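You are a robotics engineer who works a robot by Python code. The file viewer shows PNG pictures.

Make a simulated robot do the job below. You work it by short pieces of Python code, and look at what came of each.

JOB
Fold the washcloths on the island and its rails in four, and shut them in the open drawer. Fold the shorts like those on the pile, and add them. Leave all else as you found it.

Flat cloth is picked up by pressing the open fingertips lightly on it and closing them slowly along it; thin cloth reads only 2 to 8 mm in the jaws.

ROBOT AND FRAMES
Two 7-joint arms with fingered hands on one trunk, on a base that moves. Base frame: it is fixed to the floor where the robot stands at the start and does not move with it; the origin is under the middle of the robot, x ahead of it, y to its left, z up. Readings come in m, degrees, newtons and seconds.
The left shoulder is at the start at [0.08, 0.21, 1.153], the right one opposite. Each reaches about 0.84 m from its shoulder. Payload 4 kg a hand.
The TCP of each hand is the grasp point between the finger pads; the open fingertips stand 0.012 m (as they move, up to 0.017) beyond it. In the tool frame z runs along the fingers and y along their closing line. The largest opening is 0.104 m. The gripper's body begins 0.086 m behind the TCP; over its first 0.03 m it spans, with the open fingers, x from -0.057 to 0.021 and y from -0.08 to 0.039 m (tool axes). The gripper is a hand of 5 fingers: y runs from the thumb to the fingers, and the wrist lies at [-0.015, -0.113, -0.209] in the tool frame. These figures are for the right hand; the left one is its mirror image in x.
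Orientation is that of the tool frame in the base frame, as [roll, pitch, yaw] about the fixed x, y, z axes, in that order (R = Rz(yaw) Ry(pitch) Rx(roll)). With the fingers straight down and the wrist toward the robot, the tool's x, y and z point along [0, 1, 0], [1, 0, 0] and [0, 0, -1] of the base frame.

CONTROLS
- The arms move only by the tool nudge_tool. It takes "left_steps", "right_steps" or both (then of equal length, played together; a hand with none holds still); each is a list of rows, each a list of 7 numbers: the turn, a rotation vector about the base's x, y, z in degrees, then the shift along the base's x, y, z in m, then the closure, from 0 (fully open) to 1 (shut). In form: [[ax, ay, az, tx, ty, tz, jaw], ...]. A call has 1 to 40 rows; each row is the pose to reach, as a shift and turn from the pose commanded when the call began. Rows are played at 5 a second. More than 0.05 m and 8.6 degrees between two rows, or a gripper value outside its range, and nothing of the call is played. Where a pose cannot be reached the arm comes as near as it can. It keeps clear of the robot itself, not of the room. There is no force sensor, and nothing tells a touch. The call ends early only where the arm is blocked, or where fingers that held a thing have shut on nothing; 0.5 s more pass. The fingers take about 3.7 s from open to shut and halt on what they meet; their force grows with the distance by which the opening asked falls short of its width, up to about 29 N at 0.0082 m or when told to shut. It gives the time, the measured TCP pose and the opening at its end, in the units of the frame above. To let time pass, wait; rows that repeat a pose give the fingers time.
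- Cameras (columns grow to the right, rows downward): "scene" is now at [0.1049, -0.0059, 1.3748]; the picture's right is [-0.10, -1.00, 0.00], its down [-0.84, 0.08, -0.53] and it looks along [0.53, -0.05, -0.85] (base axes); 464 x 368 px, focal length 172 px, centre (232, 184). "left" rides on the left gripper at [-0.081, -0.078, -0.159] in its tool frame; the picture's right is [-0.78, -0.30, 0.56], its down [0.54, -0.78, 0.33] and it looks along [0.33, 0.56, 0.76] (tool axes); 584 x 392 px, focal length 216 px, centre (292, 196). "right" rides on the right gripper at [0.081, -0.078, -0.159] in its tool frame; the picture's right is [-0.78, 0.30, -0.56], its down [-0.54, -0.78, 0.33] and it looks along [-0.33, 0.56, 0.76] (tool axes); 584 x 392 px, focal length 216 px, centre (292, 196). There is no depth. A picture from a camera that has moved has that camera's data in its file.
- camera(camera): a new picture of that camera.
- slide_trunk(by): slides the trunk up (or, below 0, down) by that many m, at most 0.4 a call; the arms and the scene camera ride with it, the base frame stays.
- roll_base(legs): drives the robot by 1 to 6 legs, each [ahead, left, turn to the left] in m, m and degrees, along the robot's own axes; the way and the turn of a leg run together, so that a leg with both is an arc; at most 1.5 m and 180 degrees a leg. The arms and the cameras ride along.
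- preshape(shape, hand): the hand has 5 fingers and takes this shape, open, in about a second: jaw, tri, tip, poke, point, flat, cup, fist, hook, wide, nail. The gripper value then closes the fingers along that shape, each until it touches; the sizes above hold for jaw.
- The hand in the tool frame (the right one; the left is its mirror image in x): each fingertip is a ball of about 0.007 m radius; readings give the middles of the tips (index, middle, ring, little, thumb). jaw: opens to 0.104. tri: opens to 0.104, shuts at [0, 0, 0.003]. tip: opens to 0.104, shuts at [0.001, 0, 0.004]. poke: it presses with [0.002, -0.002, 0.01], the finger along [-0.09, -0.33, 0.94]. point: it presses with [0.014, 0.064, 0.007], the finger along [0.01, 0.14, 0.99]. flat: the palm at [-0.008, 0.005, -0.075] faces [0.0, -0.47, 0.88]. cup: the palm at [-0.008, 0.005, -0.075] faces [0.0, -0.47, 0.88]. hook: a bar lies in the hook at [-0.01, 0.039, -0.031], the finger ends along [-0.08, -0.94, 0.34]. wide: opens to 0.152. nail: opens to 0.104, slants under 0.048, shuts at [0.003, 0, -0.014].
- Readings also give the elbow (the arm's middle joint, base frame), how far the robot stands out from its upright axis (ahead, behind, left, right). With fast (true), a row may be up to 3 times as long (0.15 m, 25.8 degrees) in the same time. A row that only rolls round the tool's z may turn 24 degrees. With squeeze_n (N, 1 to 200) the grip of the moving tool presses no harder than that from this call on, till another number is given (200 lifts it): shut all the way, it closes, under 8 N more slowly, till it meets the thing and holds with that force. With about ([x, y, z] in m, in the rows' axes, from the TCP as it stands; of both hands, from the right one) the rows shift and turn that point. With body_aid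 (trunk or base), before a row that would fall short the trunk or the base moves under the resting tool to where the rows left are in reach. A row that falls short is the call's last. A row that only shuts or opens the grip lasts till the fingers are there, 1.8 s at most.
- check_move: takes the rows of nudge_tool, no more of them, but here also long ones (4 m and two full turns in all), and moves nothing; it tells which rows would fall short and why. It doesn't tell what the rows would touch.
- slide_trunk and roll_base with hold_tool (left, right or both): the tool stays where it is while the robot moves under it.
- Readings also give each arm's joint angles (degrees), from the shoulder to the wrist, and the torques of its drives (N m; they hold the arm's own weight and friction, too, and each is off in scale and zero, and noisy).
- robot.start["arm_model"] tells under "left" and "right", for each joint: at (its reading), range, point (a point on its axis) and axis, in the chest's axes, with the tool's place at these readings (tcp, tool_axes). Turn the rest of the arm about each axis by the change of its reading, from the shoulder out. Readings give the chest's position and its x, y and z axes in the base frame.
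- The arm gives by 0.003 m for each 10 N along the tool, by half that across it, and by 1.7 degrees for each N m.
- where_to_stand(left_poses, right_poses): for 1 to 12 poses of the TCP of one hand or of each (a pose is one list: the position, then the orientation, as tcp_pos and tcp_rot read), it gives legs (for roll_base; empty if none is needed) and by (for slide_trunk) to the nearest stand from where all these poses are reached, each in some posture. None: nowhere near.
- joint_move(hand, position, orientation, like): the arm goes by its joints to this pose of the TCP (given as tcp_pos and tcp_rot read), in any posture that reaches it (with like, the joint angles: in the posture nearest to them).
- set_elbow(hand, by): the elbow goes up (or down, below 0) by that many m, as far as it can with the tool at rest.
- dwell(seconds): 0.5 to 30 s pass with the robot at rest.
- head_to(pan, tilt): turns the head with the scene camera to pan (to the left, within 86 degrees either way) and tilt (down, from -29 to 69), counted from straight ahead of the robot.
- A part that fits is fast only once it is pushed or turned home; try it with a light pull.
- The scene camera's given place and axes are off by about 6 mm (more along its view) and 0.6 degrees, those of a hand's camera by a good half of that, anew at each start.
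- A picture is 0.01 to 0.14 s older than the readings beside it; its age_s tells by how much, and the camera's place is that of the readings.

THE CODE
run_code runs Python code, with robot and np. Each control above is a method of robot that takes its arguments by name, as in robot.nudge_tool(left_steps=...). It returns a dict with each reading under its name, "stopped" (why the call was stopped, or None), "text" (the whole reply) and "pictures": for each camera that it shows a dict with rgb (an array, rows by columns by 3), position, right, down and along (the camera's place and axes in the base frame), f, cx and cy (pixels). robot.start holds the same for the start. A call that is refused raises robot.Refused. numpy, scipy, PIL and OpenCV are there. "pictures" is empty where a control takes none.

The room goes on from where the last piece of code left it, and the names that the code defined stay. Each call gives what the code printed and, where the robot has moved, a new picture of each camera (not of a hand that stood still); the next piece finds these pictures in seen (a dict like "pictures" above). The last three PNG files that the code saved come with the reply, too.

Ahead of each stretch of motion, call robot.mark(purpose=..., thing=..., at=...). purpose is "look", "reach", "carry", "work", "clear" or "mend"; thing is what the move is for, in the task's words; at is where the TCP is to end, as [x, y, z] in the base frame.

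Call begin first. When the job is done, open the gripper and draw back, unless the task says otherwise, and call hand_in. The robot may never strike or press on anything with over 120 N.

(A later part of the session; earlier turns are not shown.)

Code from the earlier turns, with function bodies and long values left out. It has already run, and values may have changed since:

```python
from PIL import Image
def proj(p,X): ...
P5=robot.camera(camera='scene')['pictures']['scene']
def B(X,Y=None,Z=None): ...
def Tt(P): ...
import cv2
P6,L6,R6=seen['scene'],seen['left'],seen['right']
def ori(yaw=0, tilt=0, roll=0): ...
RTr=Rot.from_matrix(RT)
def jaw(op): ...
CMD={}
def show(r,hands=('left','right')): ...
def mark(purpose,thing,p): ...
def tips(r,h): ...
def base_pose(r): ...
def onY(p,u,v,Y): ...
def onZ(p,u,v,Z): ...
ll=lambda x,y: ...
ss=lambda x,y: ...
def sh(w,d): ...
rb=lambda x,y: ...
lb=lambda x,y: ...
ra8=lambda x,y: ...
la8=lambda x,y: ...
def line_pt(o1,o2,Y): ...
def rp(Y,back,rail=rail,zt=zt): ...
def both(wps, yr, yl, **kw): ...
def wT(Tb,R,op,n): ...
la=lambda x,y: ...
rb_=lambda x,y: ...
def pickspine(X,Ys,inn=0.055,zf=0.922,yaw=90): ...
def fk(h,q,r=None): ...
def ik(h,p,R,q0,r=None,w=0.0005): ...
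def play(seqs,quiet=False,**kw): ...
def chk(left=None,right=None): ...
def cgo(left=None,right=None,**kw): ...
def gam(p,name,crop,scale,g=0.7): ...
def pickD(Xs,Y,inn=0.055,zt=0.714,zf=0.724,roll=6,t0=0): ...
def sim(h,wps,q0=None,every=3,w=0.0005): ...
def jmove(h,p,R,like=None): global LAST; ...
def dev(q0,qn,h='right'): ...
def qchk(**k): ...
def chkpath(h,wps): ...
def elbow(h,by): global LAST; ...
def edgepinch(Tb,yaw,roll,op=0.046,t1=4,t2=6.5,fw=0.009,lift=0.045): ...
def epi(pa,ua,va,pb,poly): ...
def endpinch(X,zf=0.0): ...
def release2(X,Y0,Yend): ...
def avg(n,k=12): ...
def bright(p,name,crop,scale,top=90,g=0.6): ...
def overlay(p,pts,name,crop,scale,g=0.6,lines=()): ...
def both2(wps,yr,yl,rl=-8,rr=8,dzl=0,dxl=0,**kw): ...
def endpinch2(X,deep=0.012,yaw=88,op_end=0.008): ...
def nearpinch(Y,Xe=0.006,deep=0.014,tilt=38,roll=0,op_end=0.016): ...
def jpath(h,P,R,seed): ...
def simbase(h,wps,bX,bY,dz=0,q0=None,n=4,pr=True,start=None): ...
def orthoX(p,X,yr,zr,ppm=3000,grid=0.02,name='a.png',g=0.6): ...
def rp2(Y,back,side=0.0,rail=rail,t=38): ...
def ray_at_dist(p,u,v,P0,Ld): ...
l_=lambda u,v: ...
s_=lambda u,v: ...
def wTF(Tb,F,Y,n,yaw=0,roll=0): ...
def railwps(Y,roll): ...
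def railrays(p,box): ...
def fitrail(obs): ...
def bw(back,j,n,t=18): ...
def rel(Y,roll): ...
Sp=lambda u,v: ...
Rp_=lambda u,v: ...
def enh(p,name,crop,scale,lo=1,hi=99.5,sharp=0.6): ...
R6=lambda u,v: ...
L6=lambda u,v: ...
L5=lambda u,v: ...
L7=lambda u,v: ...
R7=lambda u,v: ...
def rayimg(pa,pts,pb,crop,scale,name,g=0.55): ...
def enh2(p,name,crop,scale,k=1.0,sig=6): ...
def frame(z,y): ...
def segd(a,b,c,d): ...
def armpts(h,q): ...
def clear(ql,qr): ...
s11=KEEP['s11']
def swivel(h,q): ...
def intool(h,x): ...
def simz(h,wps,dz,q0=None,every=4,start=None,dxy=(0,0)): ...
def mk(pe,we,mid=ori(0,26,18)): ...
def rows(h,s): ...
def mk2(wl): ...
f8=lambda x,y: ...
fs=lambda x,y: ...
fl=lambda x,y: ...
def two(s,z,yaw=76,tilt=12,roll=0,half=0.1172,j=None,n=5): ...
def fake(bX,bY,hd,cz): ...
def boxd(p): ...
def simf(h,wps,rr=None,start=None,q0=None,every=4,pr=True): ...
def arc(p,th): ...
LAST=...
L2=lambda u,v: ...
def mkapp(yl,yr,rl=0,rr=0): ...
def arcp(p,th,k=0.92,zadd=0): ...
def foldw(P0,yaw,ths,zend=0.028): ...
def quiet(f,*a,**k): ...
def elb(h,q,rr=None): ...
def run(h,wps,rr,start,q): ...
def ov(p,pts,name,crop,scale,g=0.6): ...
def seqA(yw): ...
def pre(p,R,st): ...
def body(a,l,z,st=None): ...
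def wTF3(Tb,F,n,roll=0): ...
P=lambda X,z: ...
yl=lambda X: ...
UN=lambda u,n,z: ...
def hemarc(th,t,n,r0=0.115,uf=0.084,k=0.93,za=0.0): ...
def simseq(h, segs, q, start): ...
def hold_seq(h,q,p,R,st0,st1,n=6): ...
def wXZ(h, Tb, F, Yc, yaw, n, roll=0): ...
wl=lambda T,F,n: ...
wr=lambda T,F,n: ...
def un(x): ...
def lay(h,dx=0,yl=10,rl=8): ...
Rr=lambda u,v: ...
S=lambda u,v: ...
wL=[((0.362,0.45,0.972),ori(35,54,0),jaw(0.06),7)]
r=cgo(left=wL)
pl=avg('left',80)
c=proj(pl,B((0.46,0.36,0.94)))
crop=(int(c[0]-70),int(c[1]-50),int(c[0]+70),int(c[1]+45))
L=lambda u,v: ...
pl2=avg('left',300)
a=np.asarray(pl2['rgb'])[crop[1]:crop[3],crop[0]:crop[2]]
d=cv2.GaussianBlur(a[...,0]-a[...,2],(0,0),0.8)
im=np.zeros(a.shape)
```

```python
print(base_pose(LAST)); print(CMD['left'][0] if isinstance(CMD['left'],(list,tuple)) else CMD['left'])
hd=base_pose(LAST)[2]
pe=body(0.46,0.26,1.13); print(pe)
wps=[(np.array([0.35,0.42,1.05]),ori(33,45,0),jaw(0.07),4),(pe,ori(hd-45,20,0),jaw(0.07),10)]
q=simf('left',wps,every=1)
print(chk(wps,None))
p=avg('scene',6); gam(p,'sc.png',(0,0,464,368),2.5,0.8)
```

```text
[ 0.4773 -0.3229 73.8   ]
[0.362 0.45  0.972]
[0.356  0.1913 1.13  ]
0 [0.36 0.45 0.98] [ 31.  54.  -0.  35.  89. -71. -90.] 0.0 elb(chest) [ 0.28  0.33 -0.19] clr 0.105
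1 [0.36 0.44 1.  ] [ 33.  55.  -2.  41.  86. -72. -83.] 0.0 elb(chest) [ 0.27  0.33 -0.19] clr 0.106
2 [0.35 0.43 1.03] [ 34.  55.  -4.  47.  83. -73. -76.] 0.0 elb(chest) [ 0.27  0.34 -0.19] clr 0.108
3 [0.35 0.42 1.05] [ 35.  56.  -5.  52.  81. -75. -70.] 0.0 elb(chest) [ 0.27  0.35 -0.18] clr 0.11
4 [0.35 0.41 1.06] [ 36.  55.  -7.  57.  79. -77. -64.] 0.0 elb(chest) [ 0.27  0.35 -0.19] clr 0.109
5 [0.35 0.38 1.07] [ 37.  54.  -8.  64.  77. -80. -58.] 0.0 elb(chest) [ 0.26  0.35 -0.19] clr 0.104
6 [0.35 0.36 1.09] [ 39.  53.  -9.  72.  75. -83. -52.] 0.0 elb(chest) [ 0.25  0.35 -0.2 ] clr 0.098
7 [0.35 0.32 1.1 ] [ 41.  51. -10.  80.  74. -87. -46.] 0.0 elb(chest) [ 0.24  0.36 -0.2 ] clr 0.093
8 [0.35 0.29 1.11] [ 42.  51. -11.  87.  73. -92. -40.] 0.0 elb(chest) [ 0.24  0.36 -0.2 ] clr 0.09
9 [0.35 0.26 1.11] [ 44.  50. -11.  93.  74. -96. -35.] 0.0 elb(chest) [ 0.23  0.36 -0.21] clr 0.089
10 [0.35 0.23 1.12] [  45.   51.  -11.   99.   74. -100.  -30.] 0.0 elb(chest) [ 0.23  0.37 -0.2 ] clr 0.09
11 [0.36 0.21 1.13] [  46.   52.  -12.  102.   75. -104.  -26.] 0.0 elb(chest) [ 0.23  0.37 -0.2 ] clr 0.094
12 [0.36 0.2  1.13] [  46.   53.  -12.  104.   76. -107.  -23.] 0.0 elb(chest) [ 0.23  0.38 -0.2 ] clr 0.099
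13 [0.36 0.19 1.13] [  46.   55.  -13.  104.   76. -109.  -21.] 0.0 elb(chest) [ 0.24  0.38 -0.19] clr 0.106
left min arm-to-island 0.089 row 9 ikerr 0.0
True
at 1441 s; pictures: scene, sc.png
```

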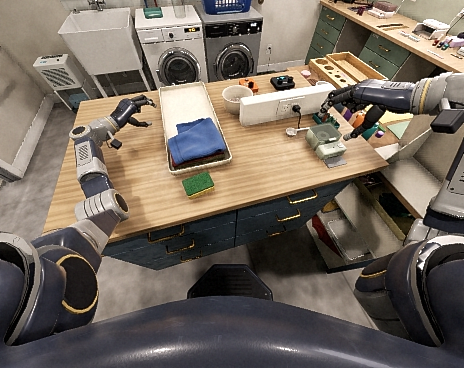

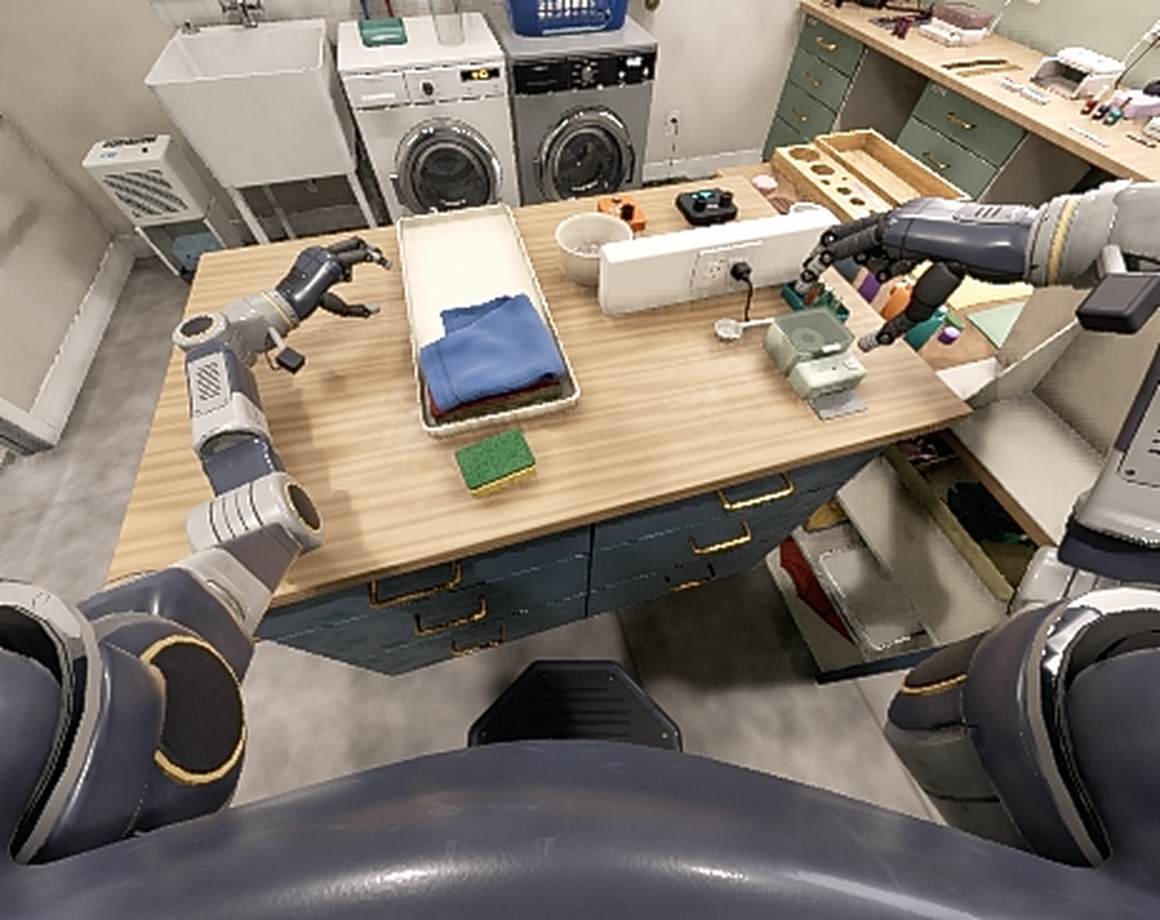

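```python
pe=np.array([0.33,0.21,1.15])
wps=[(np.array([0.35,0.42,1.05]),ori(33,45,0),jaw(0.07),4),(pe,ori(hd-45,20,0),jaw(0.07),9)]
q=simf('left',wps,every=3)
mark('clear','shorts on the pile',pe)
r=cgo(left=wps); show(r)
p=avg('scene',8); gam(p,'sc.png',(120,70,280,210),7,0.8)
p=avg('left',8); gam(p,'lf.png',(0,0,584,392),2,0.8)
```

```text
2 [0.35 0.43 1.03] [ 34.  55.  -4.  47.  83. -73. -76.] 0.0 elb(chest) [ 0.27  0.34 -0.19] clr 0.107
5 [0.34 0.38 1.08] [ 38.  55.  -8.  64.  77. -81. -57.] 0.0 elb(chest) [ 0.26  0.36 -0.19] clr 0.108
8 [0.34 0.29 1.12] [ 44.  54. -10.  86.  75. -95. -39.] 0.0 elb(chest) [ 0.24  0.37 -0.19] clr 0.104
11 [0.33 0.22 1.15] [  47.   58.  -11.   97.   78. -107.  -26.] 0.0 elb(chest) [ 0.24  0.39 -0.17] clr 0.121
12 [0.33 0.21 1.15] [  47.   60.  -12.   97.   78. -109.  -24.] 0.0 elb(chest) [ 0.24  0.4  -0.17] clr 0.129
left min arm-to-island 0.103 row 7 ikerr 0.0
left T [0.331  0.2092 1.1506] err mm [ 1.  -0.8  0.6] rot err [-0.   0.1  0.2] open 0.068 q [  54.   62.  -20.   98.   83. -104.  -22.] elbow [0.14 0.01 1.04]
left T [0.331  0.2092 1.1506] err mm [ 1.  -0.8  0.6] rot err [-0.   0.1  0.2] open 0.068 q [  54.   62.  -20.   98.   83. -104.  -22.] elbow [0.14 0.01 1.04]
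right T [0.8574 0.0454 1.1303] err mm [ 2.1 -0.9  0.3] rot err [-0.  -0.1 -0. ] open 0.0717 q [ 63.  61. -34. 104.  89. -94. -20.] elbow [ 0.95 -0.27  1.04]
at 1444 s; pictures: scene, left, sc.png, lf.png
```

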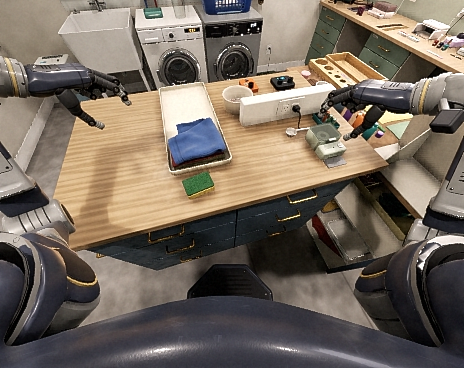

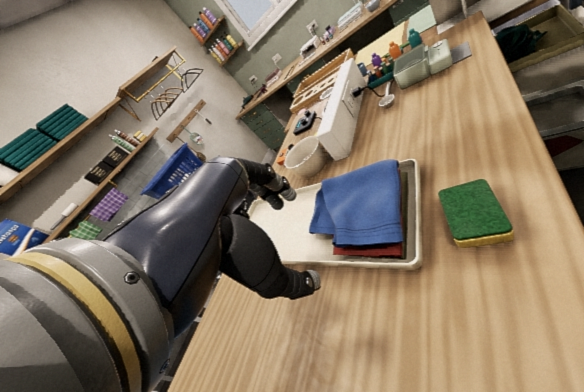

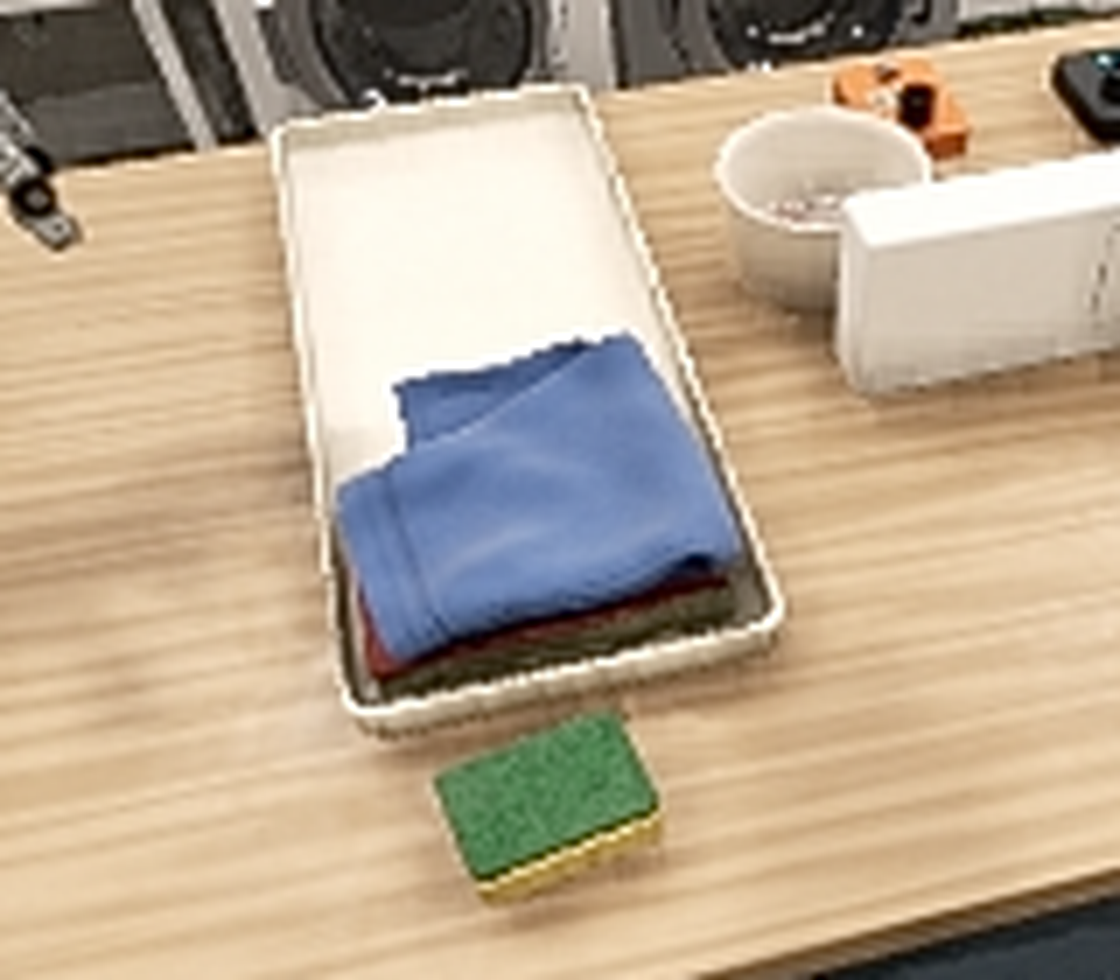

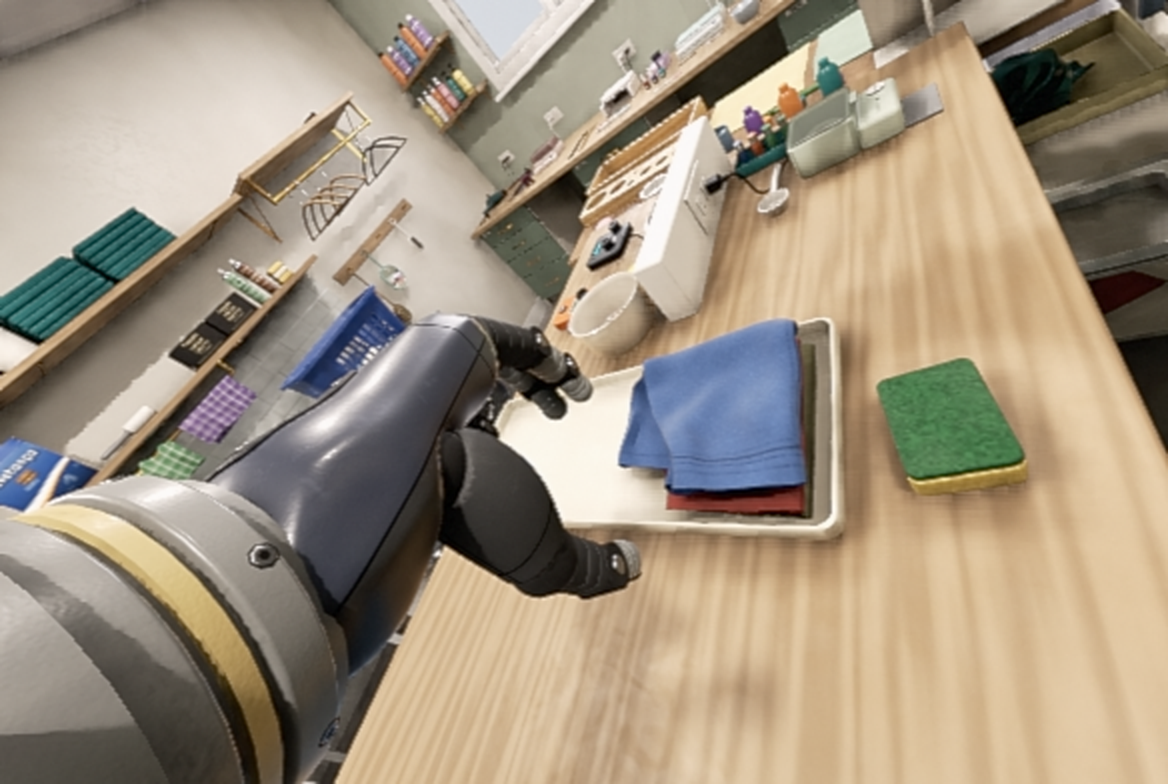

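```python
import os,glob
p0=robot.start['pictures']['scene']
gam(p0,'start.png',(0,0,464,368),2.5,0.8)
fs=sorted(glob.glob('*.png'),key=os.path.getmtime)
print(len(fs)); print(fs)
pics=[k for k,v in globals().items() if isinstance(v,dict) and 'rgb' in v]
print(len(pics),pics)
print(os.getcwd())
```

```text
16
['s0.png', 'r0.png', 'l0.png', 'a.png', 'b.png', 'c.png', 'or.png', 's.png', 'o.png', 'ol.png', 'r.png', 'l.png', 'l2.png', 'sc.png', 'lf.png', 'start.png']
46 ['p', 'P3', 'L3', 'R3', 'L4', 'R4', 'P4', 'P5', 'P6', 'Lc', 'Sc', 'La', 'Sa', 'Rb', 'Sb', 'Lb', 'Lbeige', 'Sbeige', 'pl', 'pr', 'ps', 'Lb2', 'Rb2', 'Sb2', 'R2', 'Rr2', 'Rprev', 'Lp0', 'Rp0', 'Sp0', 'Rb0', 'r1', 'l1', 'pl2', 'p0', 'l5', 'r5', 'r6', 'l6', 'r8', 'r9', 'l11', 's11', 'r13', 'l19', 'pr_']
/workdir/runs/start0
at 1444 s; pictures: start.png
```

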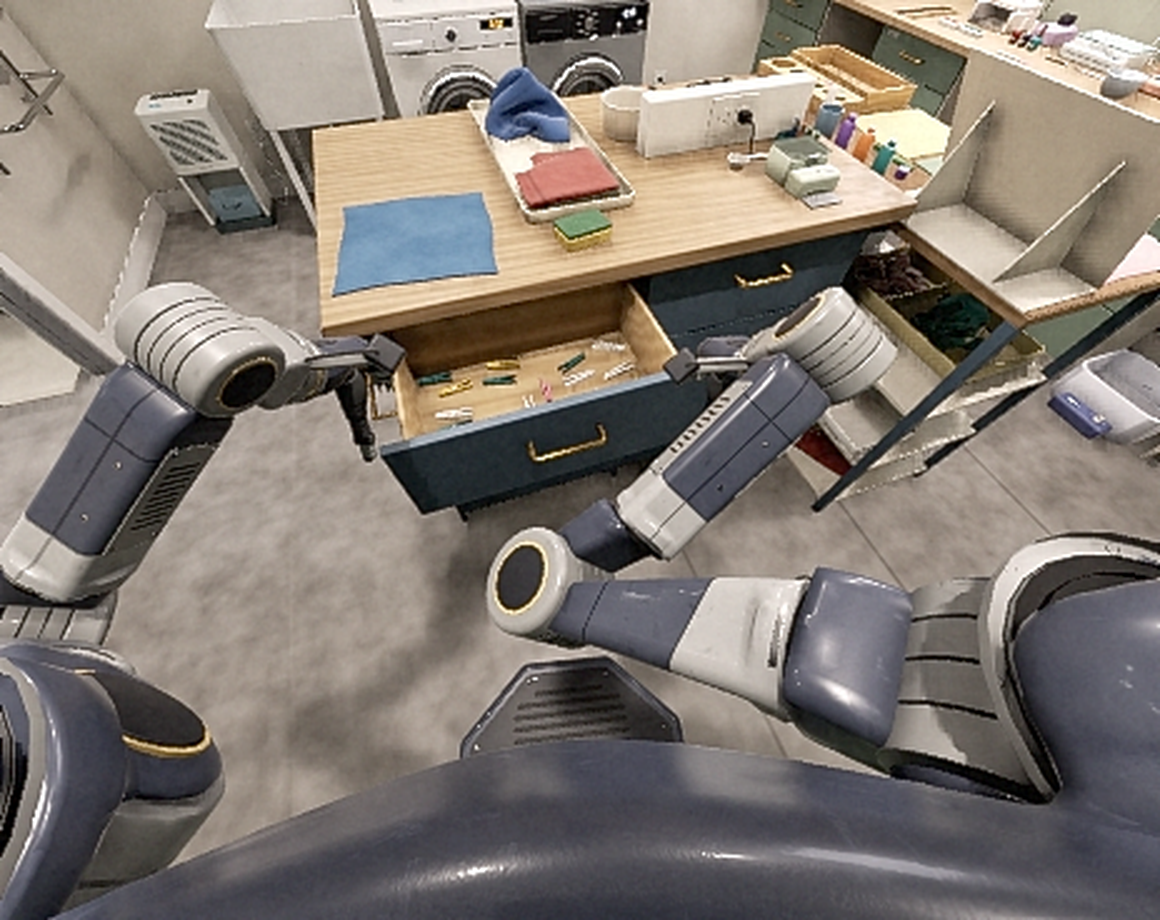

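```python
for k in pics:
    v=globals()[k]
    try:
        print(k,np.asarray(v['rgb']).shape[:2],Tt(v['position']).round(2),RTr.inv().apply(v['along']).round(2))
    except Exception as e: print(k,e)
oth=[k for k,v in globals().items() if isinstance(v,dict) and ('pictures' in v or 'scene' in v)]
print(oth)
```

```text
p (392, 584) [0.26 0.08 1.27] [ 0.52  0.67 -0.53]
P3 (368, 464) [-0.31 -0.38  1.57] [ 0.3   0.68 -0.67]
L3 (392, 584) [-0.39 -0.1   1.28] [-0.19  0.62 -0.76]
R3 (392, 584) [-0.15 -0.17  1.26] [ 0.46  0.46 -0.76]
L4 (392, 584) [-0.43  0.32  1.28] [ 0.05  0.64 -0.76]
R4 (392, 584) [-0.24  0.16  1.26] [ 0.6   0.26 -0.76]
P4 (368, 464) [-0.47  0.03  1.57] [ 0.53  0.52 -0.67]
P5 (368, 464) [-0.45  0.83  1.57] [ 0.73 -0.15 -0.67]
P6 (368, 464) [-0.32  0.22  1.55] [ 0.61 -0.01 -0.79]
Lc (392, 584) [-0.04  0.27  1.09] [ 0.33 -0.83 -0.44]
Sc (368, 464) [-0.37  0.22  1.4 ] [ 0.61  0.   -0.79]
La (392, 584) [-0.13  0.42  1.16] [ 0.62  0.34 -0.71]
Sa (368, 464) [-0.21  0.12  1.4 ] [ 0.53 -0.01 -0.85]
Rb (392, 584) [-0.25  0.08  0.94] [ 0.94 -0.22 -0.25]
Sb (368, 464) [-0.43  0.22  1.4 ] [ 0.61  0.   -0.79]
Lb (392, 584) [-0.25  0.38  0.94] [ 0.94  0.23 -0.26]
Lbeige (392, 584) [-0.23  0.2   0.62] [ 0.63  0.28 -0.72]
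Sbeige (368, 464) [-0.54  0.15  0.86] [ 0.53  0.   -0.85]
pl (392, 584) [0.27 0.28 1.  ] [0.58 0.82 0.  ]
pr (392, 584) [0.04 0.01 1.28] [ 0.88  0.07 -0.46]
ps (368, 464) [ 0.51 -0.22  1.42] [ 0.15  0.51 -0.85]
Lb2 (392, 584) [-0.32  0.19  0.7 ] [ 0.87  0.23 -0.44]
Rb2 (392, 584) [-0.32  0.1   0.7 ] [ 0.87 -0.23 -0.45]
Sb2 (368, 464) [-0.54  0.15  0.86] [ 0.53  0.   -0.85]
R2 (392, 584) [ 0.24 -0.04  0.87] [ 0.68 -0.25 -0.68]
Rr2 (392, 584) [-0.    0.08  1.22] [ 0.69  0.46 -0.55]
Rprev (392, 584) [-0.14 -0.14  1.07] [ 0.81  0.49 -0.34]
Lp0 (392, 584) [-0.22  0.58  1.12] [ 0.91  0.16 -0.38]
Rp0 (392, 584) [-0.23  0.41  1.12] [ 0.91 -0.18 -0.38]
Sp0 (368, 464) [-0.43  0.5   1.4 ] [ 0.53 -0.   -0.85]
Rb0 (392, 584) [-0.11 -0.07  1.11] [ 0.86  0.17 -0.48]
r1 (392, 584) [-0.26  0.19  1.13] [ 0.91 -0.13 -0.4 ]
l1 (392, 584) [-0.26  0.52  1.11] [ 0.92  0.24 -0.32]
pl2 (392, 584) [0.27 0.28 1.  ] [0.58 0.82 0.  ]
p0 (368, 464) [ 0.21 -0.65  1.37] [ 0.18  0.5  -0.85]
l5 (392, 584) [0.09 0.41 1.14] [ 0.82  0.34 -0.46]
r5 (392, 584) [ 0.07 -0.03  1.18] [ 0.86 -0.11 -0.5 ]
r6 (392, 584) [0.07 0.37 1.18] [ 0.86 -0.11 -0.5 ]
l6 (392, 584) [0.09 0.82 1.14] [ 0.82  0.34 -0.46]
r8 (392, 584) [0.01 0.21 1.18] [ 0.86 -0.11 -0.5 ]
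r9 (392, 584) [0.05 0.22 1.23] [ 0.81  0.19 -0.55]
l11 (392, 584) [0.05 0.67 1.23] [ 0.77 -0.45 -0.45]
s11 (368, 464) [-0.25  0.41  1.42] [ 0.76  0.   -0.64]
r13 (392, 584) [0.07 0.15 1.25] [ 0.72  0.54 -0.43]
l19 (392, 584) [0.09 0.63 1.22] [ 0.44 -0.89  0.09]
pr_ (392, 584) [ 0.85 -0.11  1.25] [-0.08  0.85 -0.53]
['seen', 'r', 'LAST', 'rr', 'r_', 'rr0', 'rr1']
at 1444 s; pictures: none, as the robot has not moved
```

```python
gam(P5,'a.png',(0,0,464,368),2.5,0.8)
gam(P6,'b.png',(0,0,464,368),2.5,0.8)
gam(s11,'c.png',(0,0,464,368),2.5,0.8)
```

```text
at 1444 s; pictures: a.png, b.png, c.png
```

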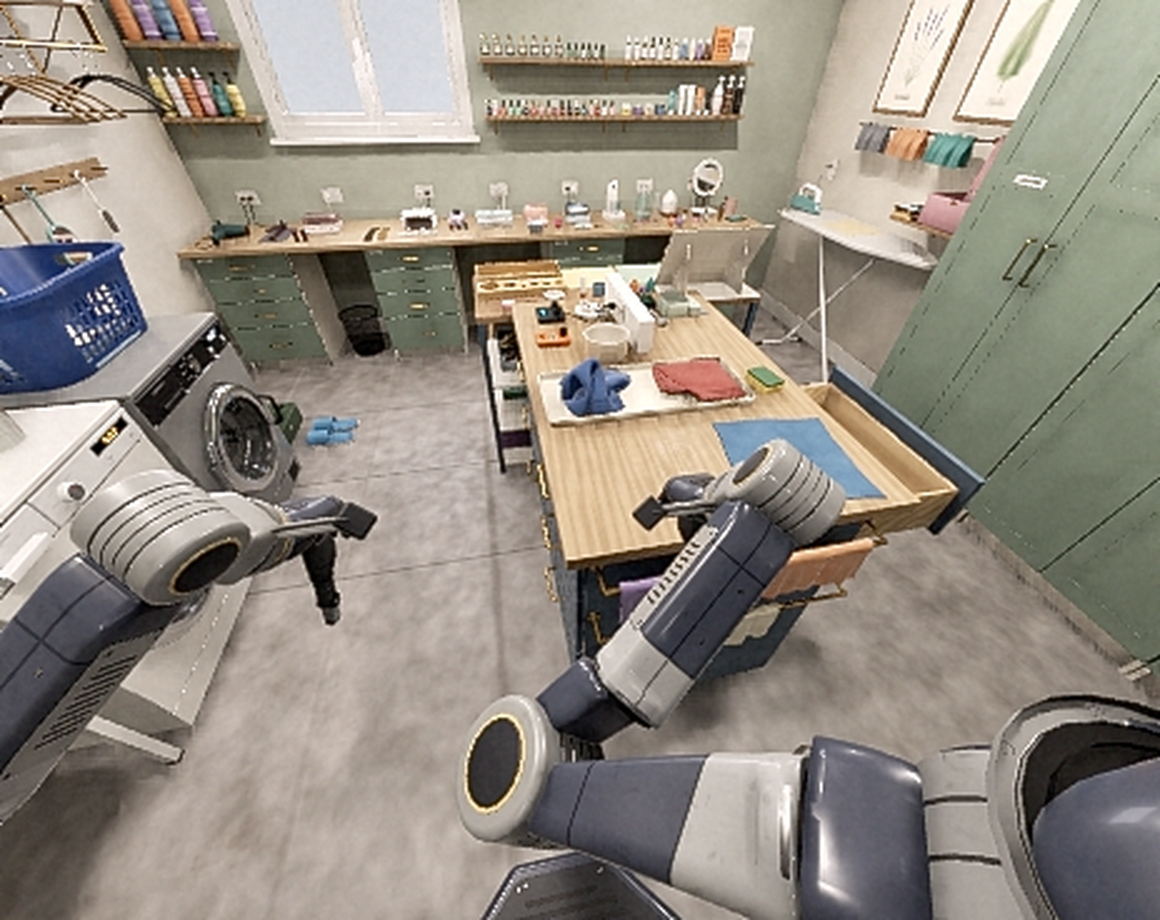

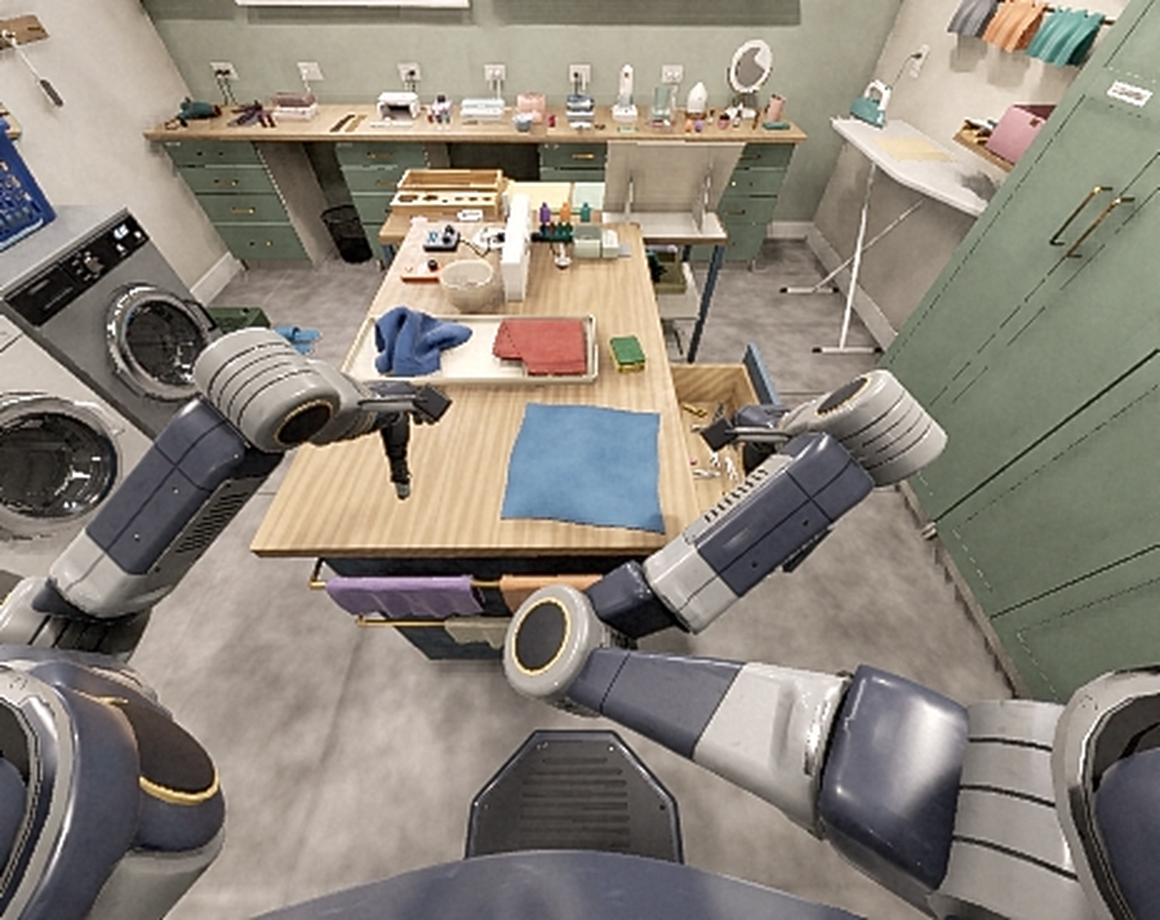

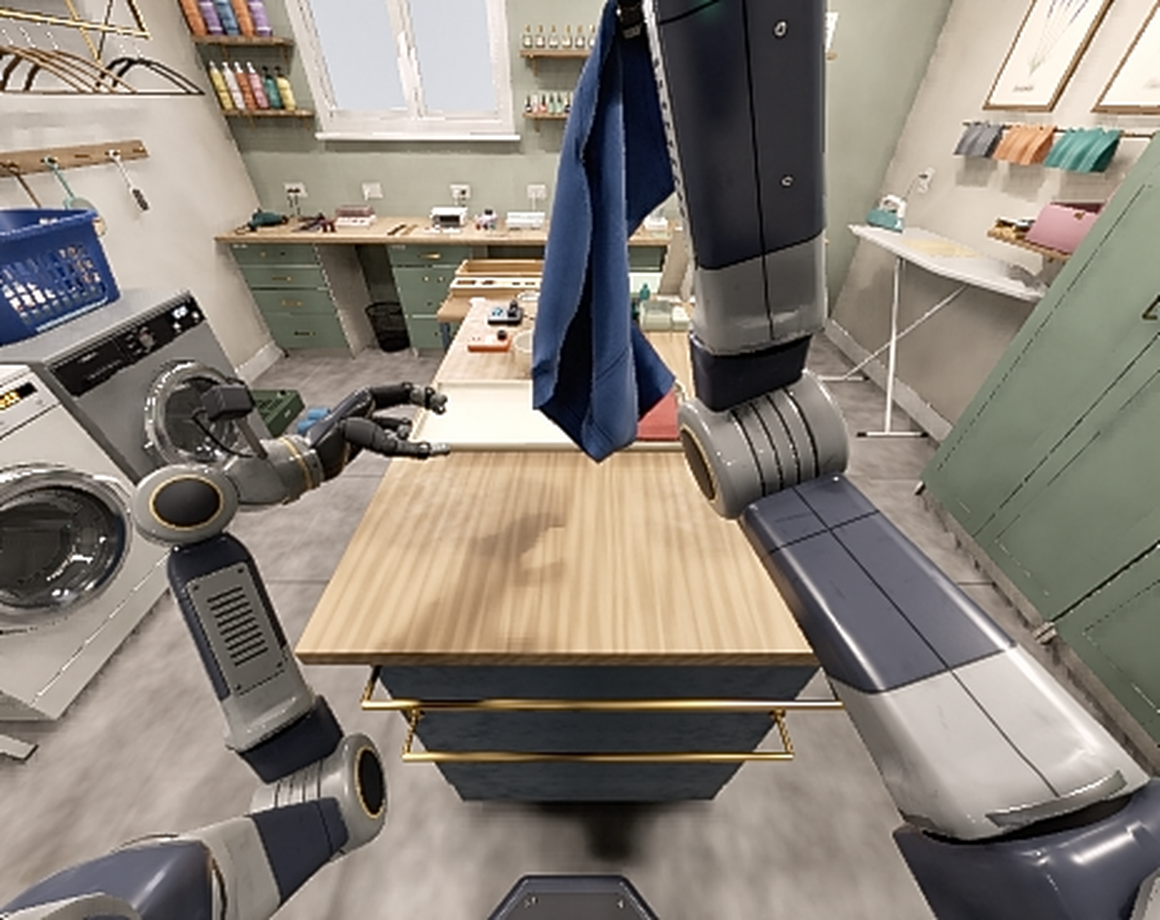

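```python
p=avg('scene',10)
gam(p,'a.png',(60,160,400,290),3.5,0.55)
pr2=avg('right',8); gam(pr2,'b.png',(0,0,584,392),2,0.8)
```

```text
at 1444 s; pictures: a.png, b.png
```

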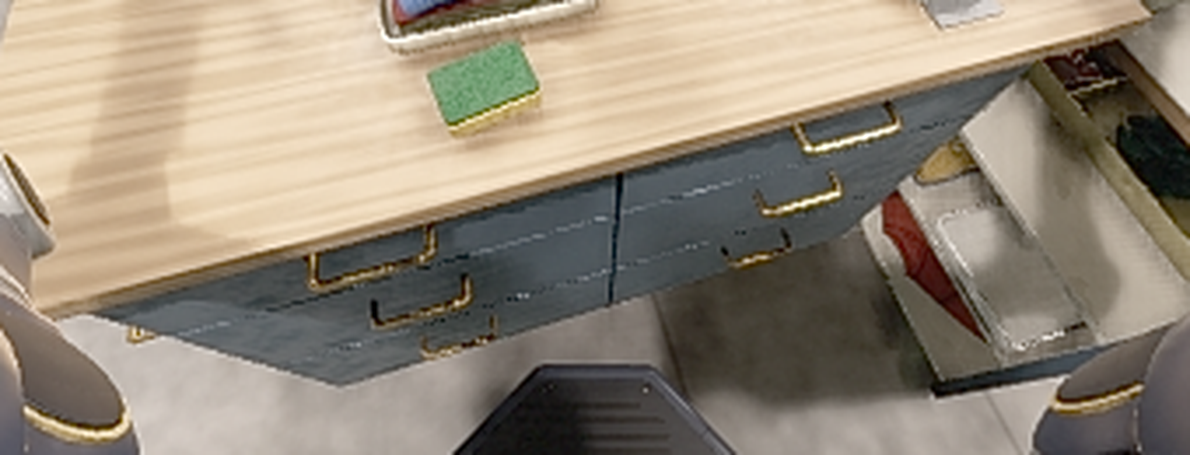

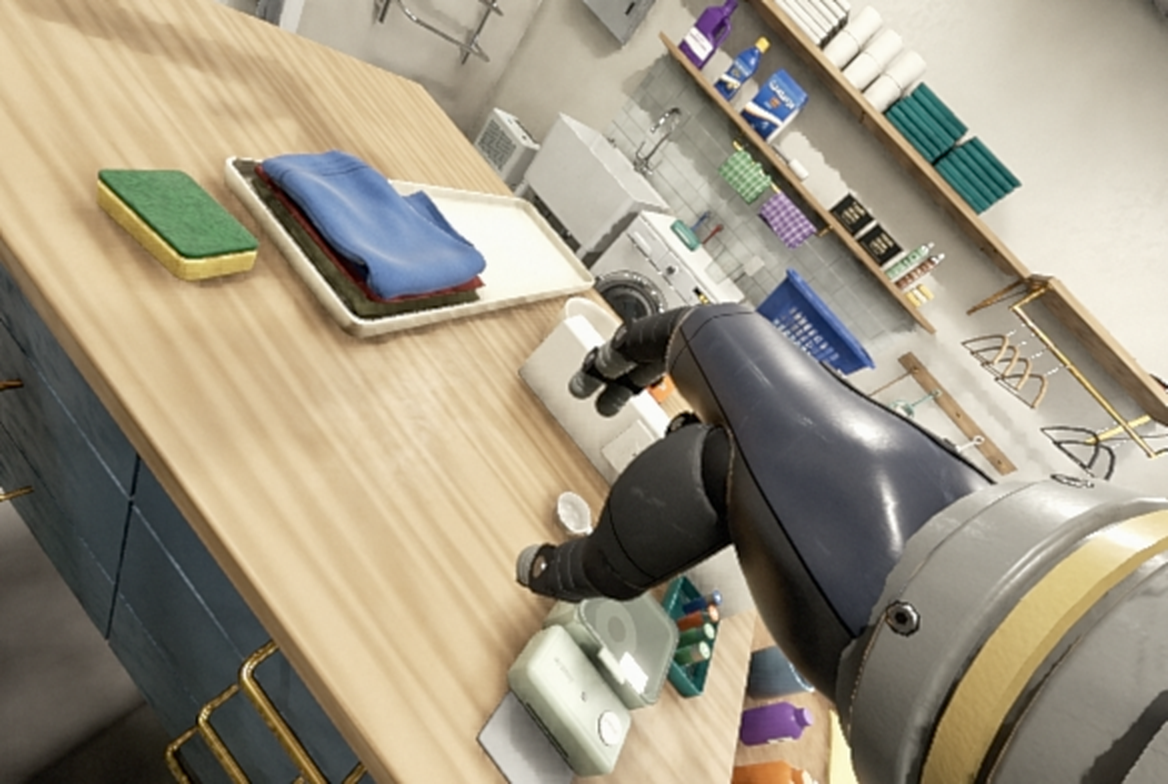

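Request:
hand_in()

```text
Handed in.
```

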